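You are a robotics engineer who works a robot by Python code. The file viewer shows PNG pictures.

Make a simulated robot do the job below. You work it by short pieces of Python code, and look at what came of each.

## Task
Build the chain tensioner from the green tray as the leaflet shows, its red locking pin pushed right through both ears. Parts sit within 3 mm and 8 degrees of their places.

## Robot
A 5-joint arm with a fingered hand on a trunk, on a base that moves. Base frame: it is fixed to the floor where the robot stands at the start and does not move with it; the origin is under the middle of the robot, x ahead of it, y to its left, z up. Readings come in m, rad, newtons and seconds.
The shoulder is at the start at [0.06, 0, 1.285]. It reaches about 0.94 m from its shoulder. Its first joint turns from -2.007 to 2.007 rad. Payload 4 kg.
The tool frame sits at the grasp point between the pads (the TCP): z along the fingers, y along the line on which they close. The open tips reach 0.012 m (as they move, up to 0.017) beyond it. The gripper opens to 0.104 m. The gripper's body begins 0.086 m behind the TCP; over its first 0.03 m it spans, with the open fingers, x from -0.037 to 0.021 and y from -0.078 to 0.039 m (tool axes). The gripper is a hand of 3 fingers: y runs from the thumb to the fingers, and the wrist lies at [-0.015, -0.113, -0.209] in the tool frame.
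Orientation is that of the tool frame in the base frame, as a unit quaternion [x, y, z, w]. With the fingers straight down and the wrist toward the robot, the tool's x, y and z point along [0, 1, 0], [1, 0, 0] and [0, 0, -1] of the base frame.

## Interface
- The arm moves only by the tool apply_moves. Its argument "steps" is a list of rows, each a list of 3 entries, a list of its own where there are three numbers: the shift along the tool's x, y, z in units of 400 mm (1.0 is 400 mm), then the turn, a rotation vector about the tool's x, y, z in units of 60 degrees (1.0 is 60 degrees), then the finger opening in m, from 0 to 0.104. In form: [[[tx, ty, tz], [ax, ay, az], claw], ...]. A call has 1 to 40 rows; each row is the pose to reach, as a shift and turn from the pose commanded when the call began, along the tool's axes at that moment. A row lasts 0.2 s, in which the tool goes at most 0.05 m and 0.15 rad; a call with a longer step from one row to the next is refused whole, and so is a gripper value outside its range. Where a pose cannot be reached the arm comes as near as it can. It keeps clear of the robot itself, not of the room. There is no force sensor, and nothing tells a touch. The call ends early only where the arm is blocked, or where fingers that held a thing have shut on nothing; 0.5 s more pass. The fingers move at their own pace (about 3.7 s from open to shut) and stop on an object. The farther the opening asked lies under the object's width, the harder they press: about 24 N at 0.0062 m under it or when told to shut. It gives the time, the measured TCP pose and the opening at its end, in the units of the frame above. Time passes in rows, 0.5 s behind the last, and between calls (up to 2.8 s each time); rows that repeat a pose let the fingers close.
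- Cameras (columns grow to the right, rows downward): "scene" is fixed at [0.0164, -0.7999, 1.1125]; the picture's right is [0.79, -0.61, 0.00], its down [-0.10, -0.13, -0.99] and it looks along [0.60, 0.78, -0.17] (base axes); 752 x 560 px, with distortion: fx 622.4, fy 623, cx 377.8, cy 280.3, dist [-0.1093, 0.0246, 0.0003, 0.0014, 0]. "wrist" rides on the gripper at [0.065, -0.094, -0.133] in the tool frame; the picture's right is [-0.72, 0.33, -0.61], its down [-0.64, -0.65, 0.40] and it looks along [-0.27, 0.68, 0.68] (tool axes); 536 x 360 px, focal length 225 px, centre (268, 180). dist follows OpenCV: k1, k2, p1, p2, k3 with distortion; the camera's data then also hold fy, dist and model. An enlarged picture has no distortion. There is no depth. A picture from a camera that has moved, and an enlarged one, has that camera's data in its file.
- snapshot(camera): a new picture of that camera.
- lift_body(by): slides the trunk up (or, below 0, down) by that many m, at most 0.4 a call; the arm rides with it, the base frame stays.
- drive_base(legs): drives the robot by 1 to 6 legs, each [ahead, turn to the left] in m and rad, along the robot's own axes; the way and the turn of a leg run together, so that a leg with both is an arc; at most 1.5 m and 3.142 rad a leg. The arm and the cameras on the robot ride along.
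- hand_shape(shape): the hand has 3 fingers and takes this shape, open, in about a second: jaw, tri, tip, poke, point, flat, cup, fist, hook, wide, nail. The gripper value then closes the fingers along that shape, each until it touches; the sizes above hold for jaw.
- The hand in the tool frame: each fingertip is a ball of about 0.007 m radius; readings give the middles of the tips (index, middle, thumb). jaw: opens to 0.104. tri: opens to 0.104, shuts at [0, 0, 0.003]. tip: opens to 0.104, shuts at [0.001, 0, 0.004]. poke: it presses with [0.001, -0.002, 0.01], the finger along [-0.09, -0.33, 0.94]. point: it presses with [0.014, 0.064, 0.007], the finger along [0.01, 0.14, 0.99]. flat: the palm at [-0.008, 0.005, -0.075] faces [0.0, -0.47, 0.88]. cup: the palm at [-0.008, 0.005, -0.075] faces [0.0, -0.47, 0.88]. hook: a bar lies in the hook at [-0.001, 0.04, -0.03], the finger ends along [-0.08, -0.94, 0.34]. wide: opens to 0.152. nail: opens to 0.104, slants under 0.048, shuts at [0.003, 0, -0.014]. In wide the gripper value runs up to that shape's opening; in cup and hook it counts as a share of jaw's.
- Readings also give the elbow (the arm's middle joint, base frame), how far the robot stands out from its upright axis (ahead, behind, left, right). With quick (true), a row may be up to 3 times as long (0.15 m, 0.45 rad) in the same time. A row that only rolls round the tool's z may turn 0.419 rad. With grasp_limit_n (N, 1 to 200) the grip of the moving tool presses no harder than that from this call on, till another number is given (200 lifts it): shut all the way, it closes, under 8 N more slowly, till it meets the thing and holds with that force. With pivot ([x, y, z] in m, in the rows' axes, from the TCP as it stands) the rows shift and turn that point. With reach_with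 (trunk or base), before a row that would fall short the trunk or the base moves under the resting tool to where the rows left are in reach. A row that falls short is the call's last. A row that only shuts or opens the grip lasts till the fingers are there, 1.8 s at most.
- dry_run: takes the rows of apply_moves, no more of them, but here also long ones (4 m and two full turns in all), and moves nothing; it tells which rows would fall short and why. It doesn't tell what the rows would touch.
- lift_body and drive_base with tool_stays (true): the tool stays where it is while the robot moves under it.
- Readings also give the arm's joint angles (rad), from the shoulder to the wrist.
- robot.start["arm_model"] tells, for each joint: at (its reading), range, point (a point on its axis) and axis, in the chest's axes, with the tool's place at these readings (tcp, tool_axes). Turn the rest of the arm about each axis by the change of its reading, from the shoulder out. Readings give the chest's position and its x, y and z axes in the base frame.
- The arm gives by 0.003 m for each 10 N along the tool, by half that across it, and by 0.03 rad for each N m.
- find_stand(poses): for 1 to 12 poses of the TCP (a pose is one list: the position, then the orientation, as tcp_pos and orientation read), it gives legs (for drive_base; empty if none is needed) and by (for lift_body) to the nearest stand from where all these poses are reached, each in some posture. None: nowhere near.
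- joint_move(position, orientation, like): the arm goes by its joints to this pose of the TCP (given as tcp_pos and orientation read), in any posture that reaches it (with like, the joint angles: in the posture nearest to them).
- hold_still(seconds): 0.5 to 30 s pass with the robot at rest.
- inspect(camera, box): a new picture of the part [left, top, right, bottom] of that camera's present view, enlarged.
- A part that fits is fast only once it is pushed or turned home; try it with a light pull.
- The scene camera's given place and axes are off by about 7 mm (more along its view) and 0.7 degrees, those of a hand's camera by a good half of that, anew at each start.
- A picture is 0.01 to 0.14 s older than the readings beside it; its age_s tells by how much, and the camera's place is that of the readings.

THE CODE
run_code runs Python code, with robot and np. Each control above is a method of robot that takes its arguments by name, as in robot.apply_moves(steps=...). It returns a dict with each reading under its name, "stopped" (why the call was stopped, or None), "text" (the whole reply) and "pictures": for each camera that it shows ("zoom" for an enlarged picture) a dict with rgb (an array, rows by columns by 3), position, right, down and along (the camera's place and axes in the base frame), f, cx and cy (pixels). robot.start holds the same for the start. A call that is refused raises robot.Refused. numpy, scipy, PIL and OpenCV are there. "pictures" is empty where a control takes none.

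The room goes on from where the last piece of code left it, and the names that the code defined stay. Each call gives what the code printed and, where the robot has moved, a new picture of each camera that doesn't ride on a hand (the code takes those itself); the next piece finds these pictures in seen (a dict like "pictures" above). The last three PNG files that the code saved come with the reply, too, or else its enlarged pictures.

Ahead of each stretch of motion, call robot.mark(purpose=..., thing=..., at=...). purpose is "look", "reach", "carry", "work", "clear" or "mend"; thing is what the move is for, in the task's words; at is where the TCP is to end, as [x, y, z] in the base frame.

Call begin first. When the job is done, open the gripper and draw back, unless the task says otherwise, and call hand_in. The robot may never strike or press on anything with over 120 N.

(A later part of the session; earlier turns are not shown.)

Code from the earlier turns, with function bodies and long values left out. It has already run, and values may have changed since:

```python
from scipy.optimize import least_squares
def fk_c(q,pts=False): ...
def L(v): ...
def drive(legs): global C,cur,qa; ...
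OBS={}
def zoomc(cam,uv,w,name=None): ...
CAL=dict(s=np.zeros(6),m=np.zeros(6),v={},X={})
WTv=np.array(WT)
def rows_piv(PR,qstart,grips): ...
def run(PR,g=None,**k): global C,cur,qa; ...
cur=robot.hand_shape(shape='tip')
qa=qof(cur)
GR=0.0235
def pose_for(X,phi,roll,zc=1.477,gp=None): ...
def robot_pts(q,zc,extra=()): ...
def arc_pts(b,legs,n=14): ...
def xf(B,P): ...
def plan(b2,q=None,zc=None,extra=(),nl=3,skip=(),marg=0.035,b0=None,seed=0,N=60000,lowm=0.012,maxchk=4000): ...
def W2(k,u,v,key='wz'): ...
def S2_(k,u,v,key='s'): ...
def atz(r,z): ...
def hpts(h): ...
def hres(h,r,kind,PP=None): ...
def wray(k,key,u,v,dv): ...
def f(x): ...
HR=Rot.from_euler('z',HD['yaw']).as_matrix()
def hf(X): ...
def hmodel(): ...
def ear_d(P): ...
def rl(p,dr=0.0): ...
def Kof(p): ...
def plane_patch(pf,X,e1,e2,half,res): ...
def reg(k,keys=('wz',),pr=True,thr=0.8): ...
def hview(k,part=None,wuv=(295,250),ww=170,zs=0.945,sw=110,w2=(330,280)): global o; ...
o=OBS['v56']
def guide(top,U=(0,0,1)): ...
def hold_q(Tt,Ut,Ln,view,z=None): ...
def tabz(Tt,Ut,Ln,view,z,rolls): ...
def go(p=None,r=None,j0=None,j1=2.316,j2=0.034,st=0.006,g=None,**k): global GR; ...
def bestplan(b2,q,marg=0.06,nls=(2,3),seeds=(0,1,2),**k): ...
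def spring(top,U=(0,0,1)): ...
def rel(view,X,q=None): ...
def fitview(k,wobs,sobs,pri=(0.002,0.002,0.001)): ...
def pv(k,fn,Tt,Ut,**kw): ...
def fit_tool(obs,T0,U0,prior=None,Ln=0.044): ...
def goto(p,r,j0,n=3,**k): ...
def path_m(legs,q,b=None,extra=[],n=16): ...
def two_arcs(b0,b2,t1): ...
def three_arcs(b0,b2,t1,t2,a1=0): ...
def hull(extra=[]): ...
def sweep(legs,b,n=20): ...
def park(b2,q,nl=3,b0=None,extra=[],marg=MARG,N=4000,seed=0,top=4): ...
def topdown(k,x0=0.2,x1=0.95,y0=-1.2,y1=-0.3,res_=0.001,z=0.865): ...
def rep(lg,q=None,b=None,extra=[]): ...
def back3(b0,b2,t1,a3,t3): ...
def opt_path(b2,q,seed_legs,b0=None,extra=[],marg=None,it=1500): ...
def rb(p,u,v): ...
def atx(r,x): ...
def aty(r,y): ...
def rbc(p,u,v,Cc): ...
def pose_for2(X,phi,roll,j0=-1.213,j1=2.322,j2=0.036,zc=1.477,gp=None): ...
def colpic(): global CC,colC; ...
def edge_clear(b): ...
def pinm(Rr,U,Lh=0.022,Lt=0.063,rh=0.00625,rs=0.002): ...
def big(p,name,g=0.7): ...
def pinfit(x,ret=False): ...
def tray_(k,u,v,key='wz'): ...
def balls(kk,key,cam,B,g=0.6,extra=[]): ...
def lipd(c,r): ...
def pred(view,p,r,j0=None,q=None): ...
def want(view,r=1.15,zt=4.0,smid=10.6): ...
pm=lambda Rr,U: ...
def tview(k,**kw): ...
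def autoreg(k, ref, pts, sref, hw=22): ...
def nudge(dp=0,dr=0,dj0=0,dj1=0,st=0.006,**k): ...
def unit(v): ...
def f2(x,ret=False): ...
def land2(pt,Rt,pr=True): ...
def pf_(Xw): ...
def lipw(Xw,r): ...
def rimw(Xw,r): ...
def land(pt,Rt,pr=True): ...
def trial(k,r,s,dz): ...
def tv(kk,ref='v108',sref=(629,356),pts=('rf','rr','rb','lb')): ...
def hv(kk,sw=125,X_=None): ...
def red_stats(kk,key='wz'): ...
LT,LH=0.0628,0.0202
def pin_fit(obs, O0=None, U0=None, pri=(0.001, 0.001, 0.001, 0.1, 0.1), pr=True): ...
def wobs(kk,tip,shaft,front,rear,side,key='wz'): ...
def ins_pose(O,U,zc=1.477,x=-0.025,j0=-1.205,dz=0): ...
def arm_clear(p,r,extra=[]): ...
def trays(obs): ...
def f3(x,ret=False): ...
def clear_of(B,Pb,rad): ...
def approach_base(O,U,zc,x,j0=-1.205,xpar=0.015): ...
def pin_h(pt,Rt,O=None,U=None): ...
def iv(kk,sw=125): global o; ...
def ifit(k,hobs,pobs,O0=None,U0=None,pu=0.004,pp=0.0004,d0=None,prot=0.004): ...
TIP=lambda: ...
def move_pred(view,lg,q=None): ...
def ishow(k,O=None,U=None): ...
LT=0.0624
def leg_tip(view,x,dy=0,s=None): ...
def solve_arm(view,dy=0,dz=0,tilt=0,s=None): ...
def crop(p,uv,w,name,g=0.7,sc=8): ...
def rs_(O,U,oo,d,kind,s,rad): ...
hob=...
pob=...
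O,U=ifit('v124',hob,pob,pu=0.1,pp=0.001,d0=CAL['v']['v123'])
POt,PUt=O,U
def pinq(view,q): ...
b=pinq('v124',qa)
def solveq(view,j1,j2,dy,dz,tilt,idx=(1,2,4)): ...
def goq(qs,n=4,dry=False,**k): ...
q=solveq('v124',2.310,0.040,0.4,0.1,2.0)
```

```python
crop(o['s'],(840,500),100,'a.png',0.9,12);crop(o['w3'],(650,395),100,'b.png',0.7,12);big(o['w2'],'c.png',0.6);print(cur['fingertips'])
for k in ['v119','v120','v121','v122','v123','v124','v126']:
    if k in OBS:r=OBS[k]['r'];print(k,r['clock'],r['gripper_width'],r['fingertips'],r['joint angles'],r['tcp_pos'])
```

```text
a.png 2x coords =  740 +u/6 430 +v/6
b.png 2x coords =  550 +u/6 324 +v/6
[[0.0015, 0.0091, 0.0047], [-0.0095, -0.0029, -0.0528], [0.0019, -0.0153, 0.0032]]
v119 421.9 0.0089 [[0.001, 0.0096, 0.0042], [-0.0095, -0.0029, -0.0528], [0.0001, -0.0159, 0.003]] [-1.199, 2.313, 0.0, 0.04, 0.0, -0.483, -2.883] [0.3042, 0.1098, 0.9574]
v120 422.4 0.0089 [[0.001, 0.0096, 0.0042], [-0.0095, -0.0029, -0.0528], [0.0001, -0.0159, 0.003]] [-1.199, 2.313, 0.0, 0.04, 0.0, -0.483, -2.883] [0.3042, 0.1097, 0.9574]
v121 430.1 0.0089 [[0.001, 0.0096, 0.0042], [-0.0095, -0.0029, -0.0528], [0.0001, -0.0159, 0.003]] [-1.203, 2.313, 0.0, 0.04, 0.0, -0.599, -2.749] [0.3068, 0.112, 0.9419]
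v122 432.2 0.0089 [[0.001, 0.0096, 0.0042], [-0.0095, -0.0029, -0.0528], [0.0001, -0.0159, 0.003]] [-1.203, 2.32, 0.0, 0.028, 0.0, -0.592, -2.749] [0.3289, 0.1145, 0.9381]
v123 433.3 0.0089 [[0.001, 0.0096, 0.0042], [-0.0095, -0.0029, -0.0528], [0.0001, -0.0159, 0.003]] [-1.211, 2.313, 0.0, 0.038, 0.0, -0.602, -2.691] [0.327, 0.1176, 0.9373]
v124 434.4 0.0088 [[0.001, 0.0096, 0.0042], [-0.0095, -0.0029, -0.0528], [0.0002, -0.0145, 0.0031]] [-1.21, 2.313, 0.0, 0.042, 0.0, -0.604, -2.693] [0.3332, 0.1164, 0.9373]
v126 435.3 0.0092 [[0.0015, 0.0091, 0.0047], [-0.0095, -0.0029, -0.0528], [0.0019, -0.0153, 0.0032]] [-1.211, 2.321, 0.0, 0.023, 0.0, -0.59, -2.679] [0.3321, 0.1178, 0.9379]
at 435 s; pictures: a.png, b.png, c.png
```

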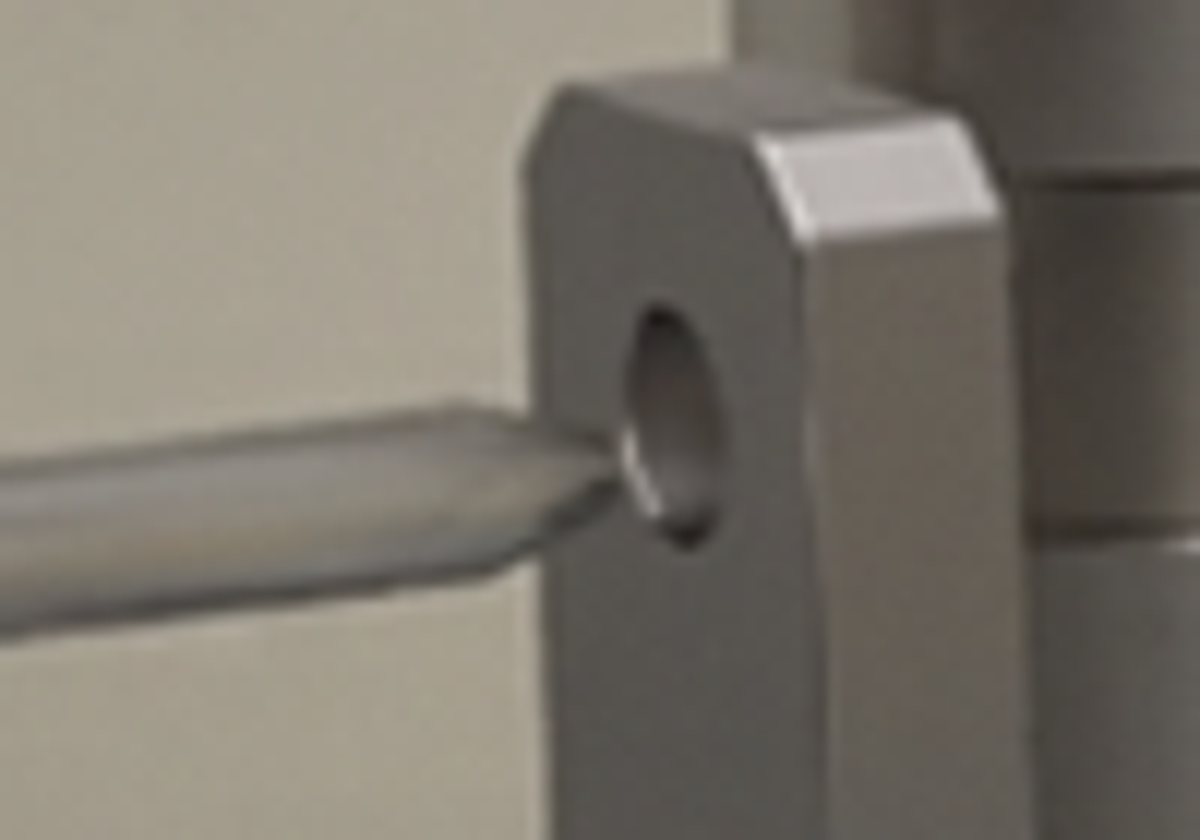

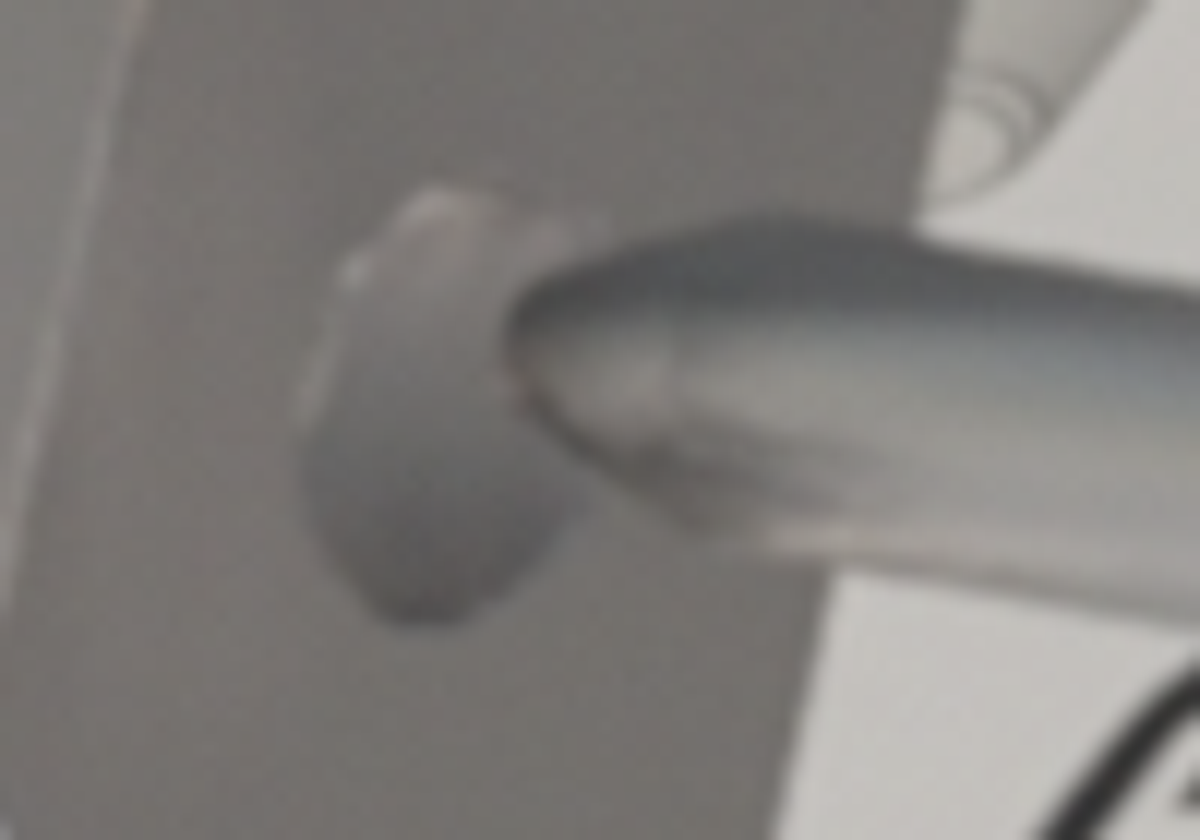

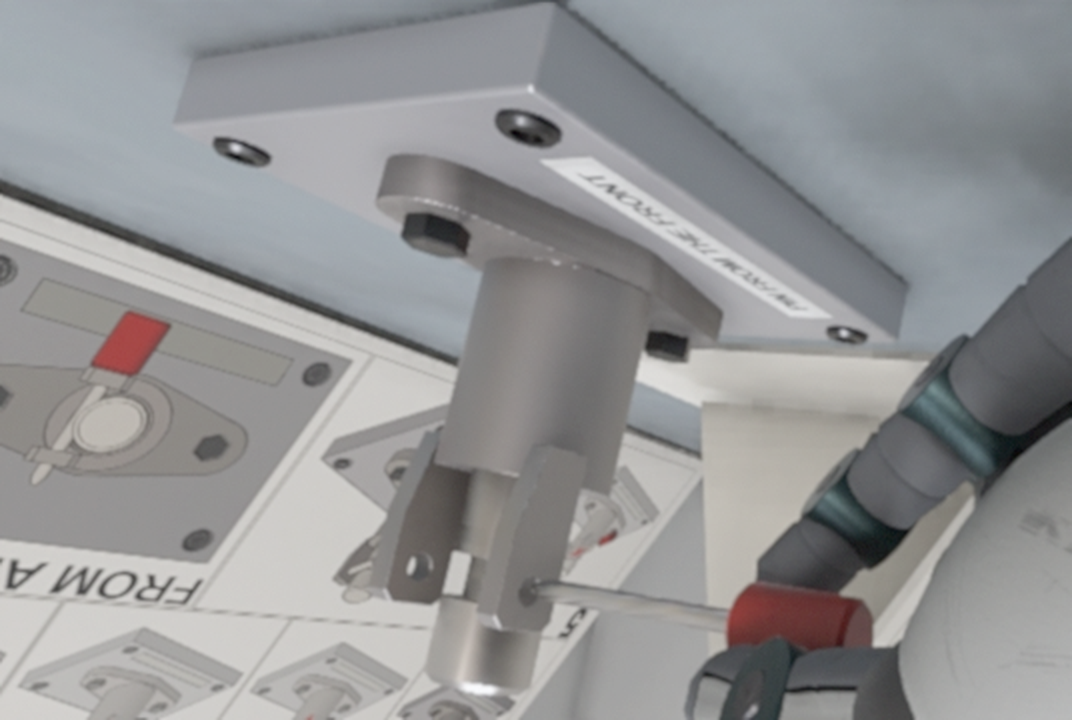

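```python
hob=[('FR','w2',528,129.5),('RR','w2',241,152.5),('FL','w2',846,335),('h1','w3',626.6,391),('h2','w3',359,331),('ebr','w3',684,37)]
pob=[('w3',641.3,380.3,'c',LT,0),('w3',720,365,'s',0,0.002),('w3',720,422.5,'s',0,0.002),('w3',1060,425,'s',0,0.002),('w3',1060,484,'s',0,0.002),
('wz',740,447,'s',0,0.002),('wz',740,489,'s',0,0.002),('wz',805,404,'s',0,0.0069),('wz',955,427,'s',0,0.0069),('wz',743,480,'r',LH-0.001,0.0069),('wz',993,480,'r',0,0.006),
('s',842.6,507,'c',LT,0),('s',550,535,'s',0,0.002),('s',550,563,'s',0,0.002),('s',810,497,'s',0,0.002),('s',810,526.5,'s',0,0.002),('s',536,568,'r',LH-0.001,0.0069),('s',400,622,'s',0,0.0069),('s',520,605,'s',0,0.0069)]
O,U=ifit('v126',hob,pob,pu=0.1,pp=0.001,d0=CAL['v']['v124']);POt,PUt=O,U;print(O+U*0.013,U,pinq('v126',qa).round(2))
for j1,j2,t in [(2.308,0.036,1.5),(2.3065,0.036,1.5),(2.3065,0.036,2),(2.305,0.036,2)]:
    qm=solveq('v126',qa[1],qa[2],0.5,0.1,2.3);q=solveq('v126',j1,j2,0.5,0.1,t);goq([qm,q],dry=True)
ims=[OBS[k]['wz']['rgb'][170:360,320:536] for k in ['v120','v121','v122','v123','v124','v126'] if k in OBS]
print([(OBS[k]['wz']['cx'],OBS[k]['wz']['cy']) for k in ['v120','v121','v122','v123','v124','v126']])
m=np.vstack([np.hstack(ims[:3]),np.hstack(ims[3:])]);big({'rgb':m},'a.png',0.6)
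```

```text
res [-0.07  0.04 -0.04 -0.02 -0.01 -0.08  0.03 -0.05 -0.11  0.08 -0.07  0.02  0.02 -0.02  0.11  0.03 -0.01  0.14 -0.1   0.09 -0.18  0.12 -0.21 -0.18 -0.16 -0.13
 -0.1  -0.11 -0.11 -0.04  0.01  0.23 -0.07  0.09 -0.63 -0.02  0.05 -0.29 -0.02 -0.06 -0.14]
dv [ 0.0011 -0.0026  0.0027  0.0028 -0.0008  0.0003] dpin [0.0005 0.0007 0.0004 0.011  0.0191] sd [0.0001 0.0002 0.0001 0.0015 0.0013 0.0017 0.0002 0.0002 0.0003 0.0033 0.0027]
 tip x -18.4 dy -0.12 dz -0.78 | yaw -4.37 tilt 1.72
[-0.0007 -0.0003  0.0018] [0.5634 0.0486 0.8247] [-18.41  -0.17  -0.83  -4.37   1.72   3.59  -2.32]
[-1.2113  2.321   0.023  -0.5901 -2.6934] [-0.0003  0.      0.     -0.0001 -0.0144] [-18.74   0.5    0.1   -4.18   2.3    4.1   -1.88]
[-1.2086  2.308   0.036  -0.5821 -2.6814] [ 0.0024 -0.013   0.013   0.0079 -0.0024] [-14.91   0.5    0.1   -4.46   1.5    4.34  -1.19]
would fall short: row 8 (row 8: the arm would meet the robot's body; short by 0.004 m and 0.0 rad; the last pose is in reach with the trunk moved by -0.1 m; wit
[-1.2113  2.321   0.023  -0.5901 -2.6934] [-0.0003  0.      0.     -0.0001 -0.0144] [-18.74   0.5    0.1   -4.18   2.3    4.1   -1.88]
[-1.2077  2.3065  0.036  -0.577  -2.6851] [ 0.0033 -0.0145  0.013   0.013  -0.0061] [-14.07   0.5    0.1   -4.47   1.5    4.35  -1.19]
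would fall short: row 7, 8 (row 7: the arm would meet the robot's body; short by 0.003 m and 0.017 rad; the last pose is in reach with the trunk moved by -0.1 m
[-1.2113  2.321   0.023  -0.5901 -2.6934] [-0.0003  0.      0.     -0.0001 -0.0144] [-18.74   0.5    0.1   -4.18   2.3    4.1   -1.88]
[-1.2069  2.3065  0.036  -0.5732 -2.7016] [ 0.0041 -0.0145  0.013   0.0168 -0.0226] [-13.96   0.5    0.1   -4.31   2.     4.21  -1.62]
would fall short: row 7, 8 (row 7: the arm would meet the robot's body; short by 0.003 m and 0.017 rad; the last pose is in reach with the trunk moved by -0.1 m
[-1.2113  2.321   0.023  -0.5901 -2.6934] [-0.0003  0.      0.     -0.0001 -0.0144] [-18.74   0.5    0.1   -4.18   2.3    4.1   -1.88]
[-1.206   2.305   0.036  -0.5681 -2.7053] [ 0.005  -0.016   0.013   0.0219 -0.0263] [-13.13   0.5    0.1   -4.3    2.     4.2   -1.62]
would fall short: row 7, 8 (row 7: the arm would meet the robot's body; short by 0.004 m and 0.035 rad; the last pose is in reach with the trunk moved by -0.1 m
[(445.3, 50.1), (445.3, 50.1), (445.3, 50.1), (445.3, 50.1), (445.3, 50.1), (445.3, 50.1)]
at 435 s; pictures: scene, a.png
```

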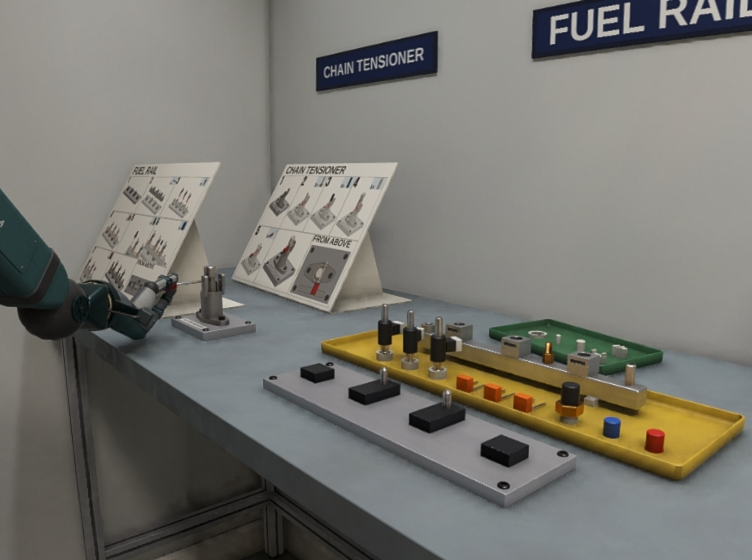

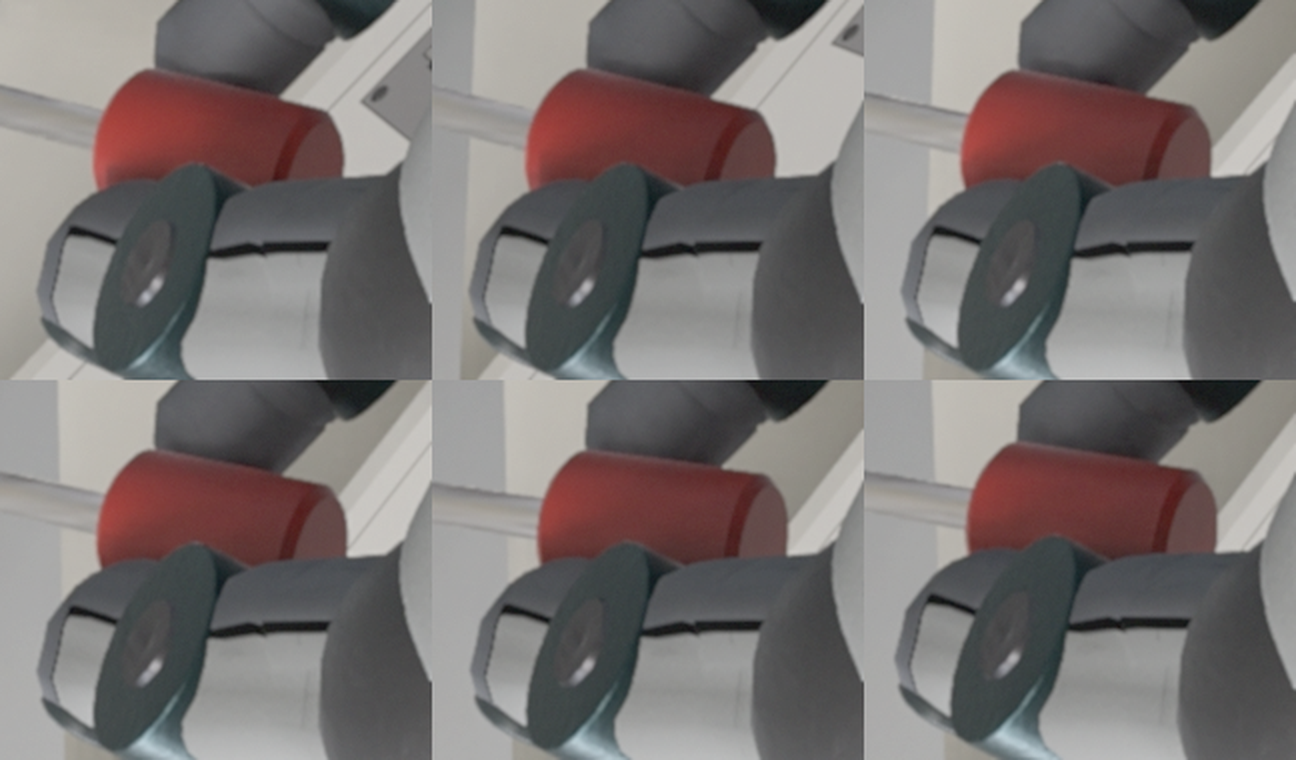

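```python
for j1 in [2.3092,2.3098,2.3104]:
    q=solveq('v126',j1,0.036,0.4,0.2,1.7);qm=solveq('v126',qa[1]+0.3*(j1-qa[1]),qa[2]+0.3*(0.036-qa[2]),0.4,0.2,1.7)
    if goq([qm,q],n=3,dry=True):break
robot.mark(purpose='work',thing='red locking pin',at=L(pred('v126',0,0,q=q)[0]))
if goq([qm,q],n=3):
    iv('v127');crop(o['s'],(840,500),100,'a.png',0.9,12);big(o['w3'],'b.png',0.6);print(cur['fingertips'])
```

```text
[-1.2088  2.3092  0.036  -0.5852 -2.6845] [ 0.0022 -0.0118  0.013   0.0048 -0.0055] [-15.47   0.4    0.2   -4.42   1.7    4.2   -1.27]
[-1.2111  2.3175  0.0269 -0.5922 -2.6766] [-0.0001 -0.0035  0.0039 -0.0022  0.0024] [-17.79   0.4    0.2   -4.39   1.7    4.18  -1.27]
would fall short: row 6 (row 6: the arm would meet the robot's body; short by 0.003 m and 0.0 rad; the last pose is in reach with the trunk moved by -0.1 m; wit
[-1.2092  2.3098  0.036  -0.5873 -2.6831] [ 0.0018 -0.0112  0.013   0.0027 -0.0041] [-15.81   0.4    0.2   -4.42   1.7    4.2   -1.27]
[-1.2112  2.3176  0.0269 -0.5928 -2.6762] [-0.0002 -0.0034  0.0039 -0.0028  0.0028] [-17.89   0.4    0.2   -4.39   1.7    4.18  -1.27]
every row is in reach
[-1.2095  2.3104  0.036  -0.5893 -2.6816] [ 0.0015 -0.0106  0.013   0.0007 -0.0026] [-16.15   0.4    0.2   -4.42   1.7    4.2   -1.27]
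[-1.2114  2.3178  0.0269 -0.5934 -2.6758] [-0.0004 -0.0032  0.0039 -0.0034  0.0032] [-17.99   0.4    0.2   -4.39   1.7    4.18  -1.27]
every row is in reach
every row is in reach
[-1.211  2.313  0.037 -0.599 -2.679] pitch 10.3 [0.3323, 0.1182, 0.938] 0.0113 []
dq err [-0.0015  0.0026  0.001  -0.0097  0.0026] None
 tip x -18.9 dy 3.10 dz -2.84 | yaw -4.38 tilt 1.79
a.png 2x coords =  740 +u/6 430 +v/6
[[0.0015, 0.0091, 0.0047], [-0.0095, -0.0029, -0.0528], [0.0003, -0.0154, 0.0032]]
at 437 s; pictures: scene, c.png, a.png, b.png
```

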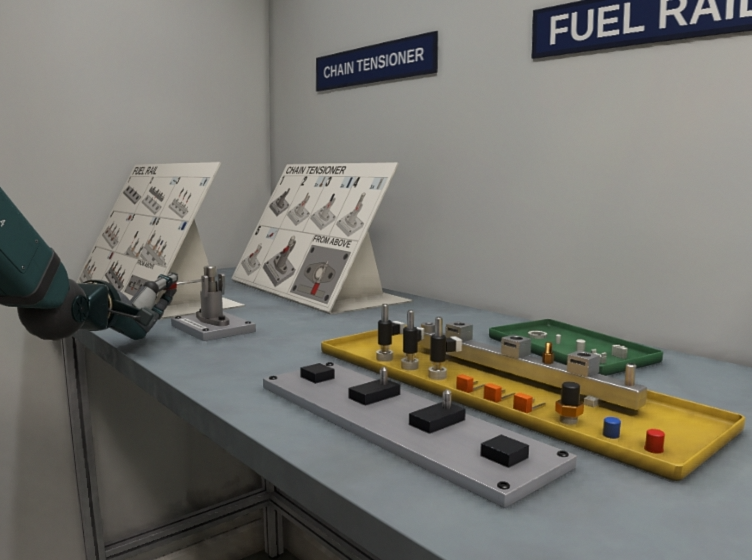

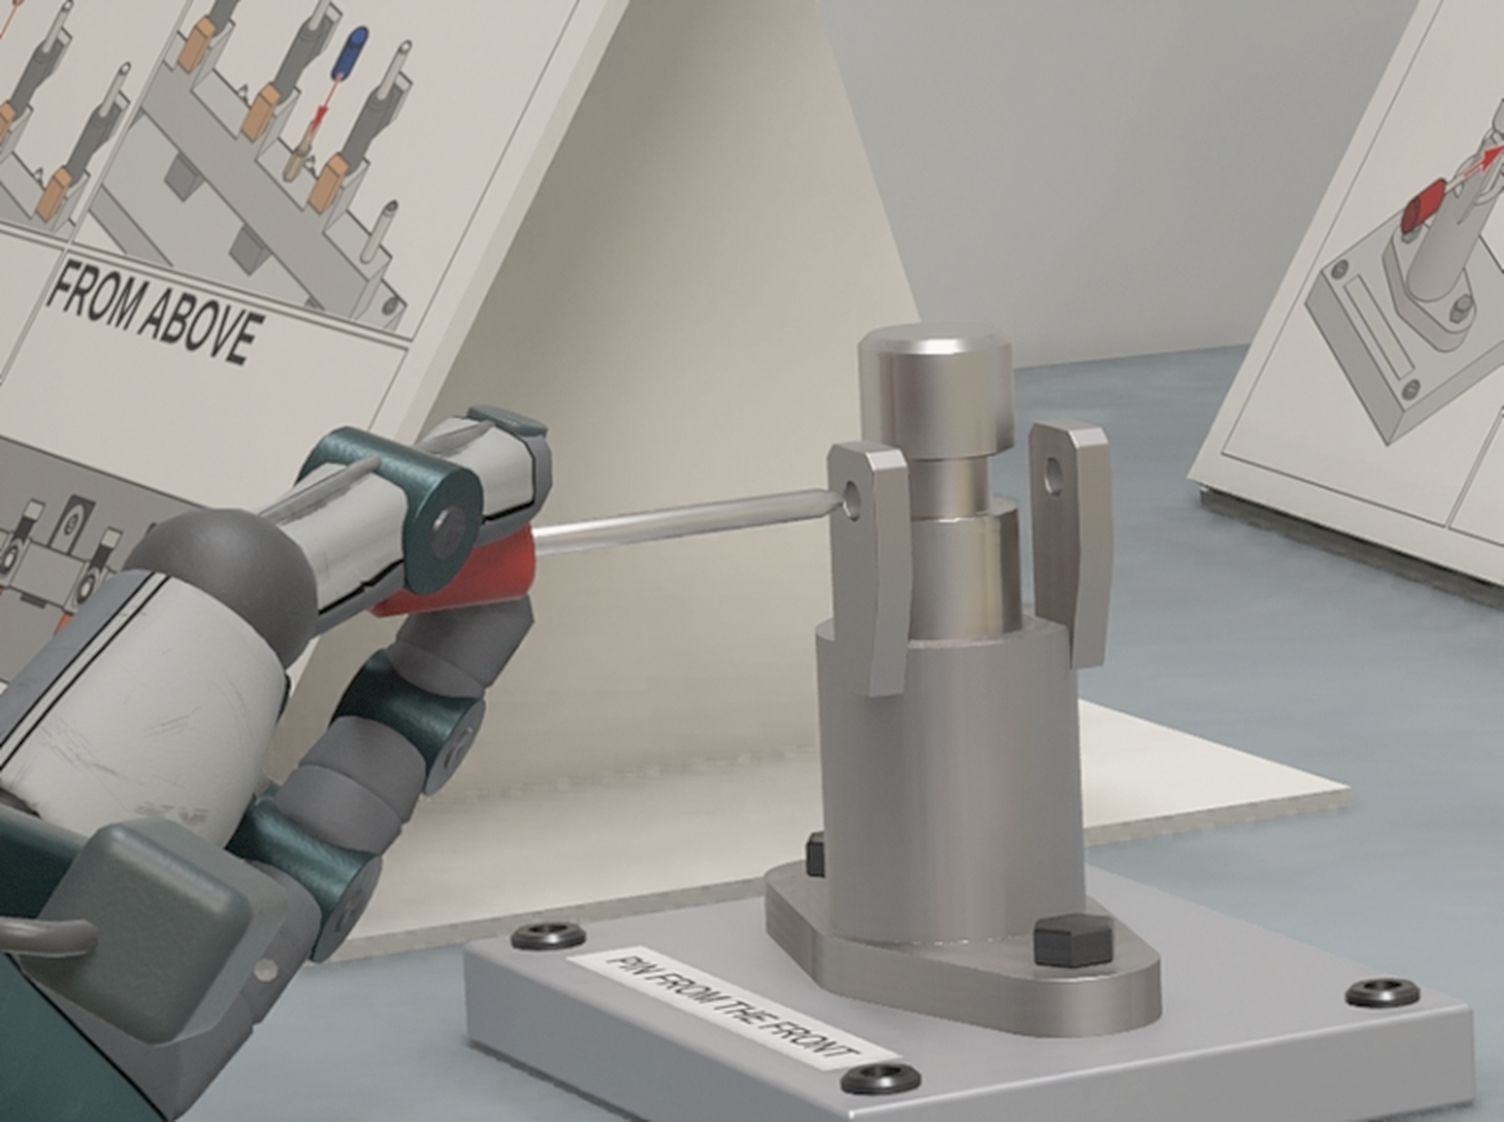

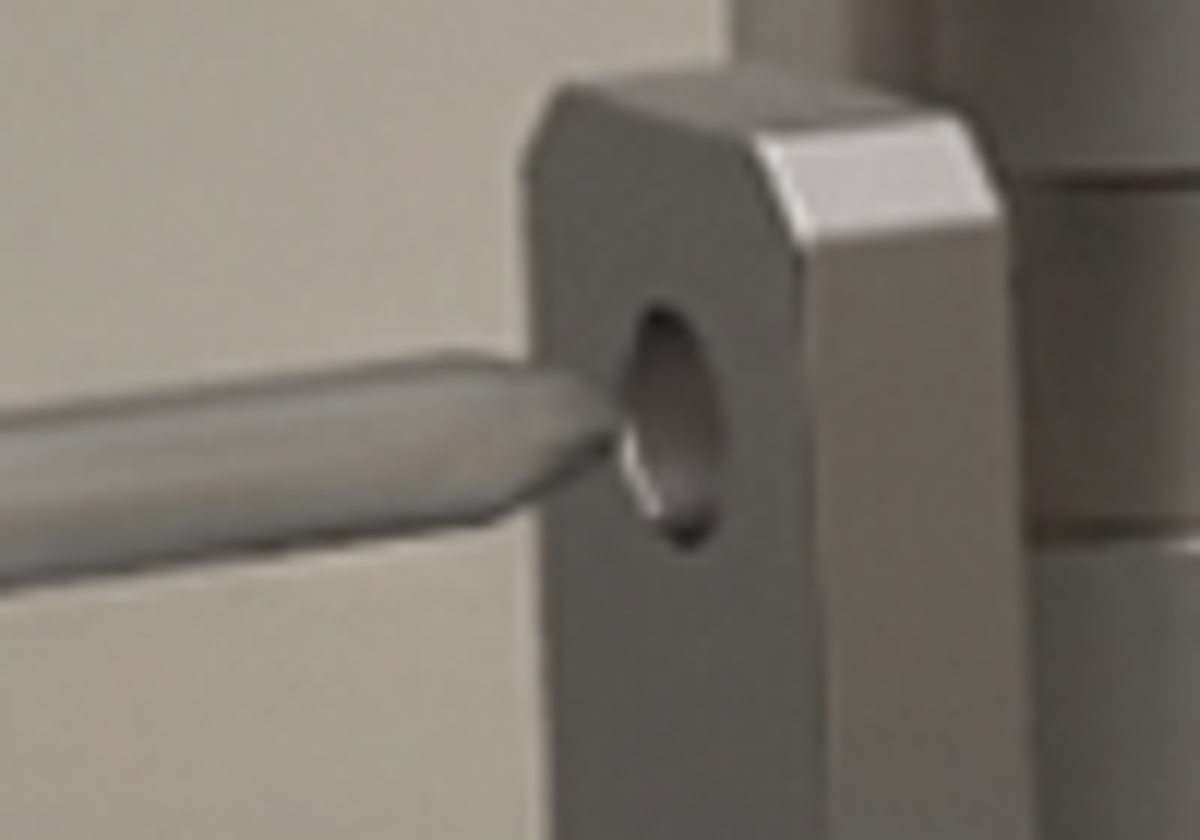

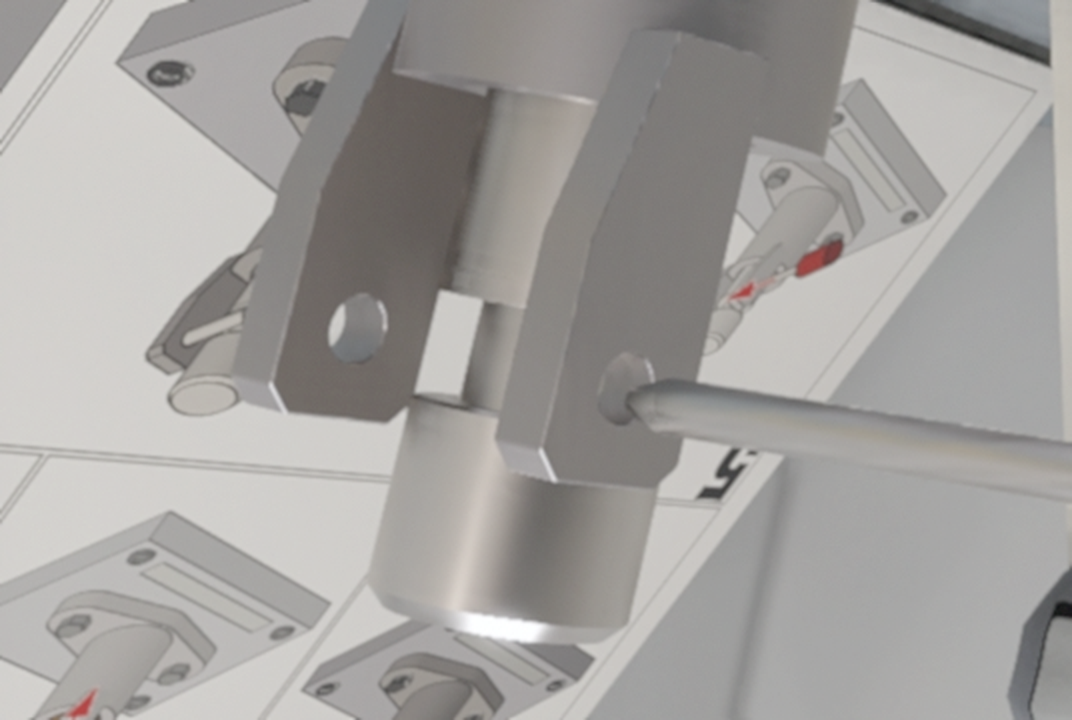

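```python
CAL['v']['v127']=CAL['v']['v126'].copy()
b=pinq('v127',qa);print(b.round(2))
lg=leg_tip('v127',(b[0]+7)*1e-3,b[1]*1e-3)
robot.mark(purpose='work',thing='red locking pin',at=L(move_pred('v127',lg)[0]))
drive([lg]);print(cur['stopped'],cur['gripper_width'],cur['fingertips'])
iv('v128');big(o['w3'],'a.png',0.6)
```

```text
[-18.02   0.34  -0.15  -4.36   1.83   4.1   -1.73]
[0.0121 0.0084] tip x -11.0 dy 0.39 dz -0.10 | yaw -3.88 tilt 1.83
drive [-0.2584, -0.3626, -0.42] [-1.211  2.313  0.037 -0.599 -2.679] [0.3415, 0.117, 0.938] ['stopped in leg 1: the held thing left the tool; the commanded pose is now the measured one'] dt 2.6
stopped in leg 1: the held thing left the tool; the commanded pose is now the measured one 0.0 [[0.0018, 0.0044, 0.0034], [-0.0088, -0.0045, -0.0527], [0.0, -0.0079, 0.0029]]
 tip x -11.3 dy 1.77 dz -3.55 | yaw -3.93 tilt 1.78
at 439 s; pictures: scene, b.png, c.png, a.png
```

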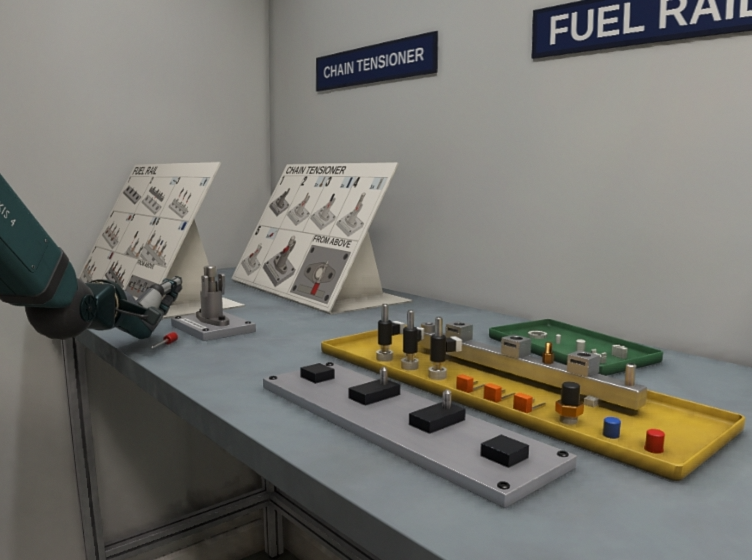

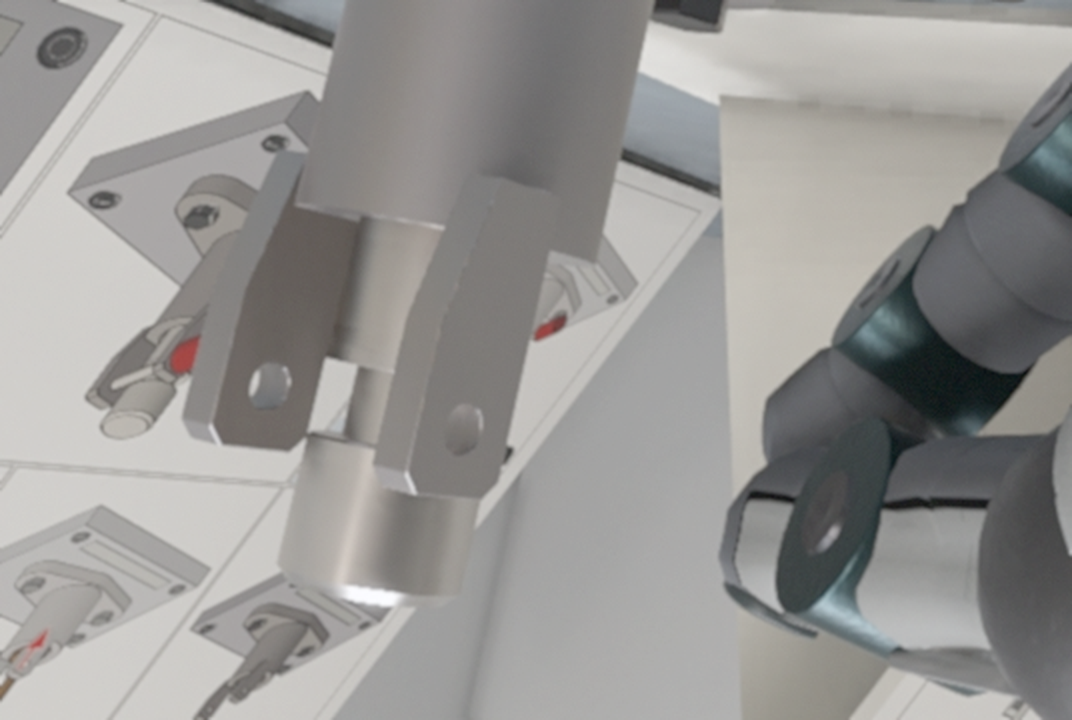

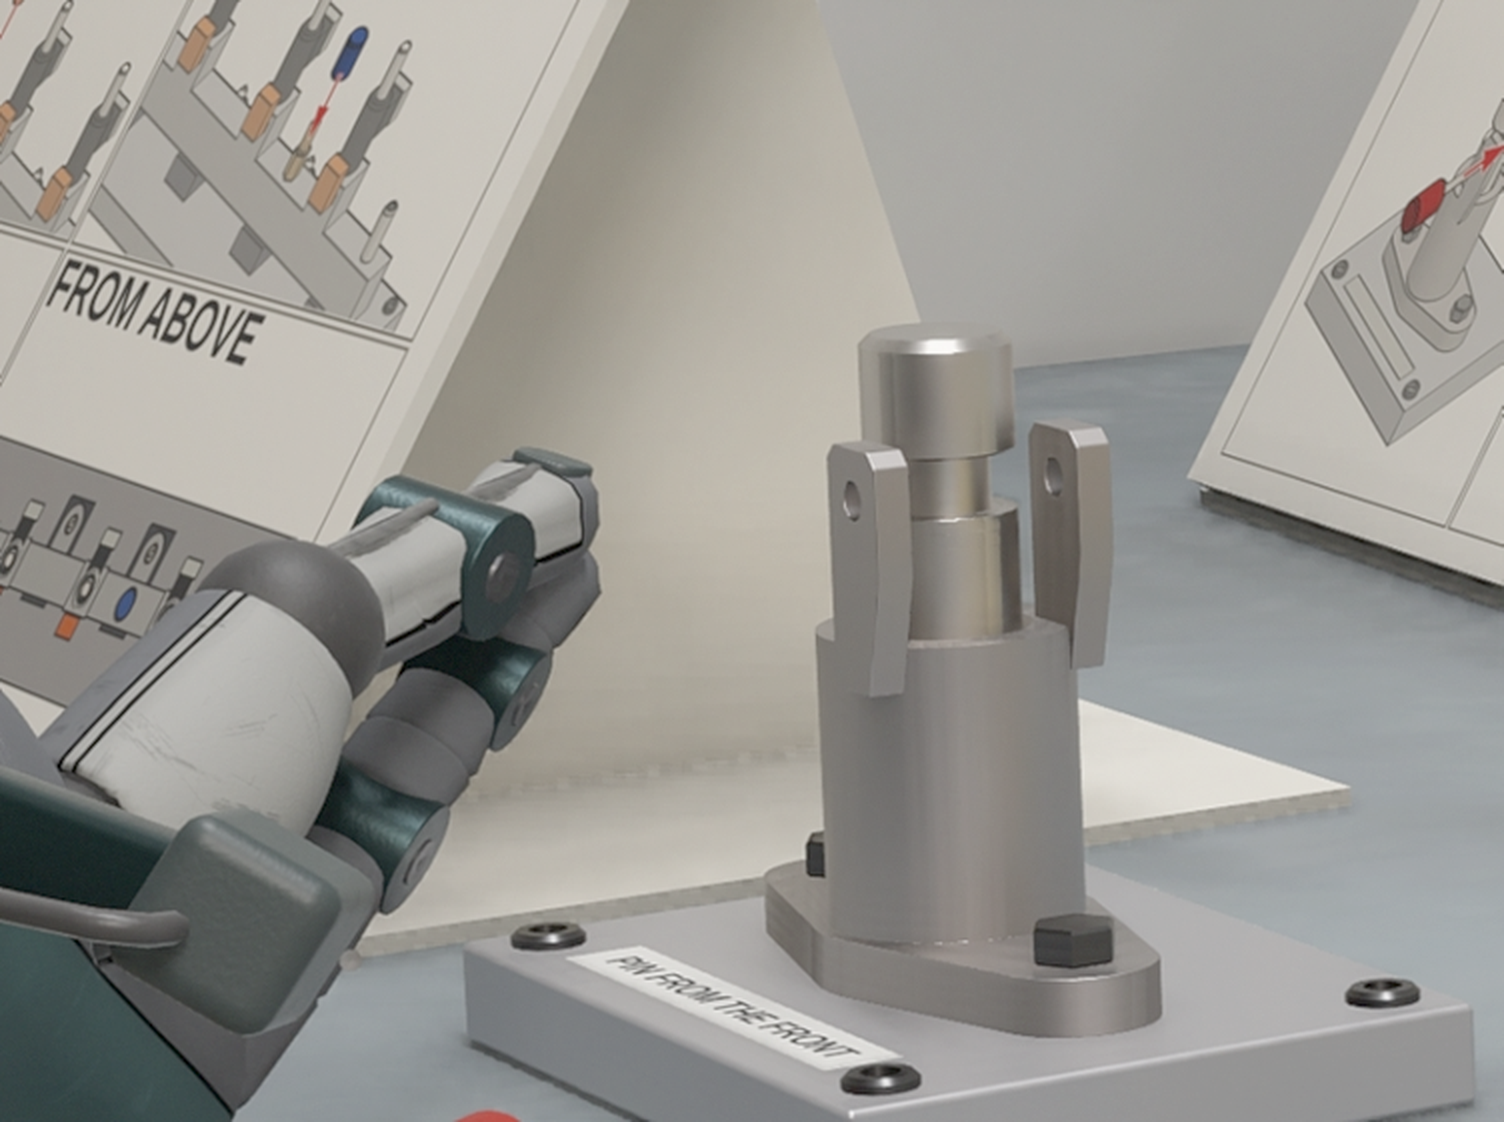

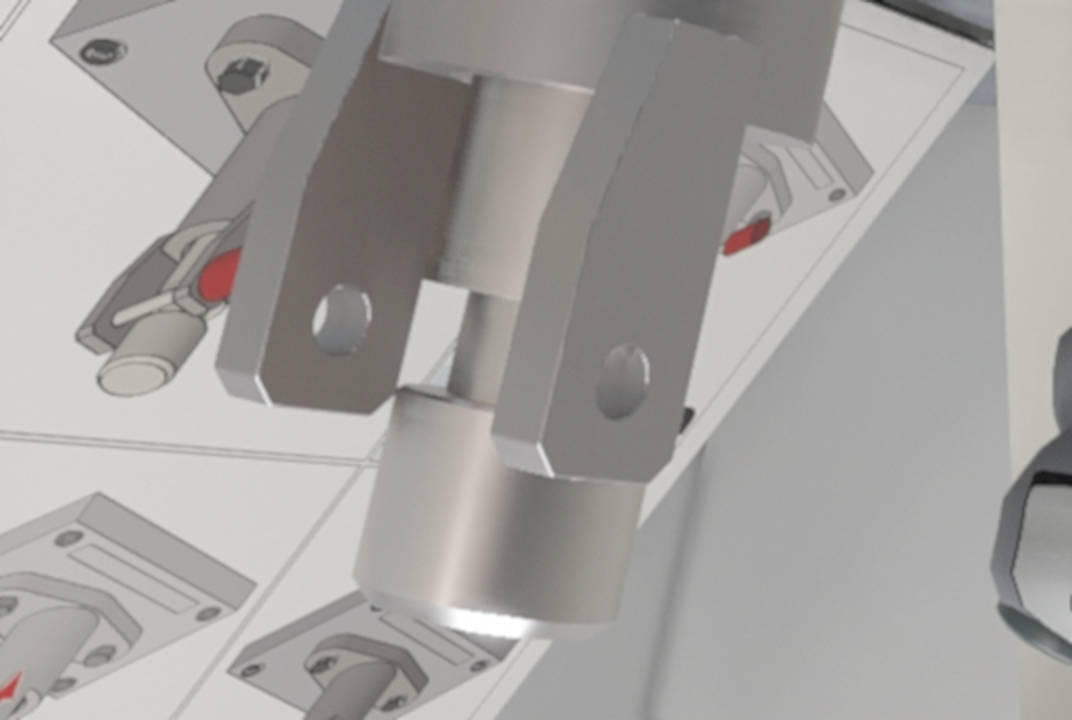

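```python
ps=zoomc('scene',(165,335),125);big(ps,'a.png',0.7)
wp=robot.snapshot(camera='wrist');print(wp['clock']);wp=wp['pictures']['wrist'];big(wp,'b.png',0.7)
OBS['v128']['sp']=ps
print(cur['text'])
import datetime;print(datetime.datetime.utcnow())
```

```text
Traceback (most recent call last):
  File "code348", line 2, in <module>
    wp=robot.snapshot(camera='wrist');print(wp['clock']);wp=wp['pictures']['wrist'];big(wp,'b.png',0.7)
                                            ~~^^^^^^^^^
KeyError: 'clock'
at 439 s; pictures: a.png
```

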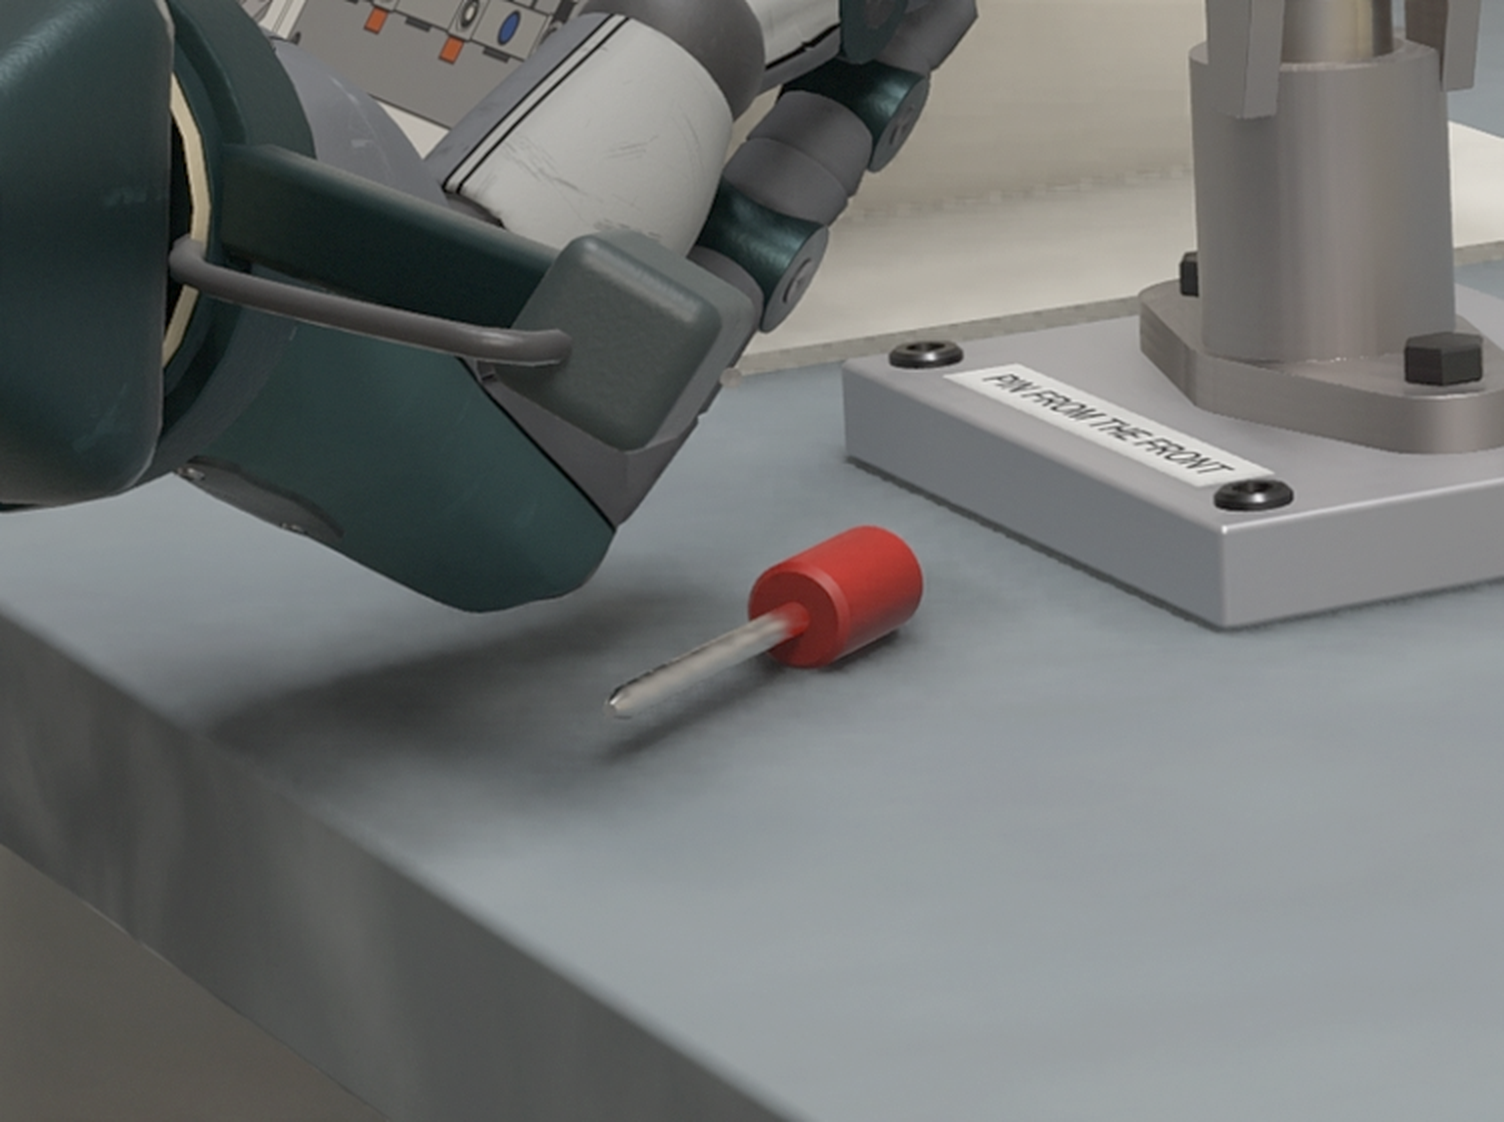

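```python
OBS['v128']['sp']=ps
def onz(r,z):oo,d=r;return oo+d*(z-oo[2])/d[2]
for n,uv in [('tip',(613,706)),('front',(793,618)),('rear',(879,576))]:
    X=onz(S2_('v128',*uv,'sp'),0.8669);print(n,X.round(4),hf(X).round(4))
import linecache, re
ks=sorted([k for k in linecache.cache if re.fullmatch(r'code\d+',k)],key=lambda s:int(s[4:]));print(len(ks))
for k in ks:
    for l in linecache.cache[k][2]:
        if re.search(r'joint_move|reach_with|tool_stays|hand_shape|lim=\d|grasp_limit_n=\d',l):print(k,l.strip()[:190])
```

```text
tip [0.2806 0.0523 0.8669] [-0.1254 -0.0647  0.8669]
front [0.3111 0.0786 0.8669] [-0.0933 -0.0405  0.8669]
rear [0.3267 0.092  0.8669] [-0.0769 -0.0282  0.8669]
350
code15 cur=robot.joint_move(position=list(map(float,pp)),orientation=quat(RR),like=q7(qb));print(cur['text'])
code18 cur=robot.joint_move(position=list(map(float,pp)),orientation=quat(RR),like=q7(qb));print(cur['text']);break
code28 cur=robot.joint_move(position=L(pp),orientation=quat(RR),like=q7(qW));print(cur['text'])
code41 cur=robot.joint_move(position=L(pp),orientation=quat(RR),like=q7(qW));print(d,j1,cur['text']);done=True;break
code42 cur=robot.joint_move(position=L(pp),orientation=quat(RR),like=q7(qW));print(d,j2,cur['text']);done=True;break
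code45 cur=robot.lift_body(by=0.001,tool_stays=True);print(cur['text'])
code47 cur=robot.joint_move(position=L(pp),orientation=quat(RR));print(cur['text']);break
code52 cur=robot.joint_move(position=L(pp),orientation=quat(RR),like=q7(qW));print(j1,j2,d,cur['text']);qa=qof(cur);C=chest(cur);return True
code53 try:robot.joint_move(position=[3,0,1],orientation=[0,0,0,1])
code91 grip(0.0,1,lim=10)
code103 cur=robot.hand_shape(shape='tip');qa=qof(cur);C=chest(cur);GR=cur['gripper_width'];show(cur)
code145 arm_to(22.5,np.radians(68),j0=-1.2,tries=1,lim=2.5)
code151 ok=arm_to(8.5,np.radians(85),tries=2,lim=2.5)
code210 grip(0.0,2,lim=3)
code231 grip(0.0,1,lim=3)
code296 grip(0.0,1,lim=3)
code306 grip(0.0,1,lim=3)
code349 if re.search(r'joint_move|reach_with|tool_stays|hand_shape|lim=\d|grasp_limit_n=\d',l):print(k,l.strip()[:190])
at 439 s; pictures: none, as the robot has not moved
```

```python
ims=[OBS[k]['wz']['rgb'][130:360,300:536] for k in ['v123','v124','v126','v127']]
m=np.vstack([np.hstack(ims[:2]),np.hstack(ims[2:])]);big({'rgb':m},'a.png',0.6)
big(OBS['v127']['w2'],'b.png',0.6);big(OBS['v128']['w2'],'c.png',0.6)
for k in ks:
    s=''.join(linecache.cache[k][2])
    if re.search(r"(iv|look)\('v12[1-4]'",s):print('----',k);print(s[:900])
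```

```text
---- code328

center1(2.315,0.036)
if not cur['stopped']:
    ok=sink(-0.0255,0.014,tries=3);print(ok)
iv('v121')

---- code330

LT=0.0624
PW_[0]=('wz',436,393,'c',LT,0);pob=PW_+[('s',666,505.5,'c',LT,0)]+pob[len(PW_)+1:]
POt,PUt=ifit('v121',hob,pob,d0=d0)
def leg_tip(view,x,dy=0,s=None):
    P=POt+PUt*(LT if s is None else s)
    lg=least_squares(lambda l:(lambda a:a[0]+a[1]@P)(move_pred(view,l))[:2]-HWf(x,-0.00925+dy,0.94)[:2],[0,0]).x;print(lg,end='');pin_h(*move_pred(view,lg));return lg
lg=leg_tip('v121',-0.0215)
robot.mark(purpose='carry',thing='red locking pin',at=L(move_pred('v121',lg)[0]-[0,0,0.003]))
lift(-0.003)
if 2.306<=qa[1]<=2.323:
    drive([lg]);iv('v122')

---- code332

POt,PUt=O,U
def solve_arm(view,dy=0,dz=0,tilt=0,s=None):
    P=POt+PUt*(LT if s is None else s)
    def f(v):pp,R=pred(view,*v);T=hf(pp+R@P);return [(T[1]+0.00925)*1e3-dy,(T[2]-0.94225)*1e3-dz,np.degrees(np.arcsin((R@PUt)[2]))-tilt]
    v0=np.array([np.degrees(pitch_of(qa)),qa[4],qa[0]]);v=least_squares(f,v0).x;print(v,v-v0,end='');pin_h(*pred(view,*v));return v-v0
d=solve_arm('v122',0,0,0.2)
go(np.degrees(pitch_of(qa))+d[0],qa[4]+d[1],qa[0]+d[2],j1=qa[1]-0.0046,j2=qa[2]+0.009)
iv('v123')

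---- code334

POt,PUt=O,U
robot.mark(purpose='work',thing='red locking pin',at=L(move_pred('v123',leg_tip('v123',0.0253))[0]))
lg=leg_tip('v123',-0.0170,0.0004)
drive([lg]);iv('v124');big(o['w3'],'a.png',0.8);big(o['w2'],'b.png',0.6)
at 439 s; pictures: a.png, b.png, c.png
```

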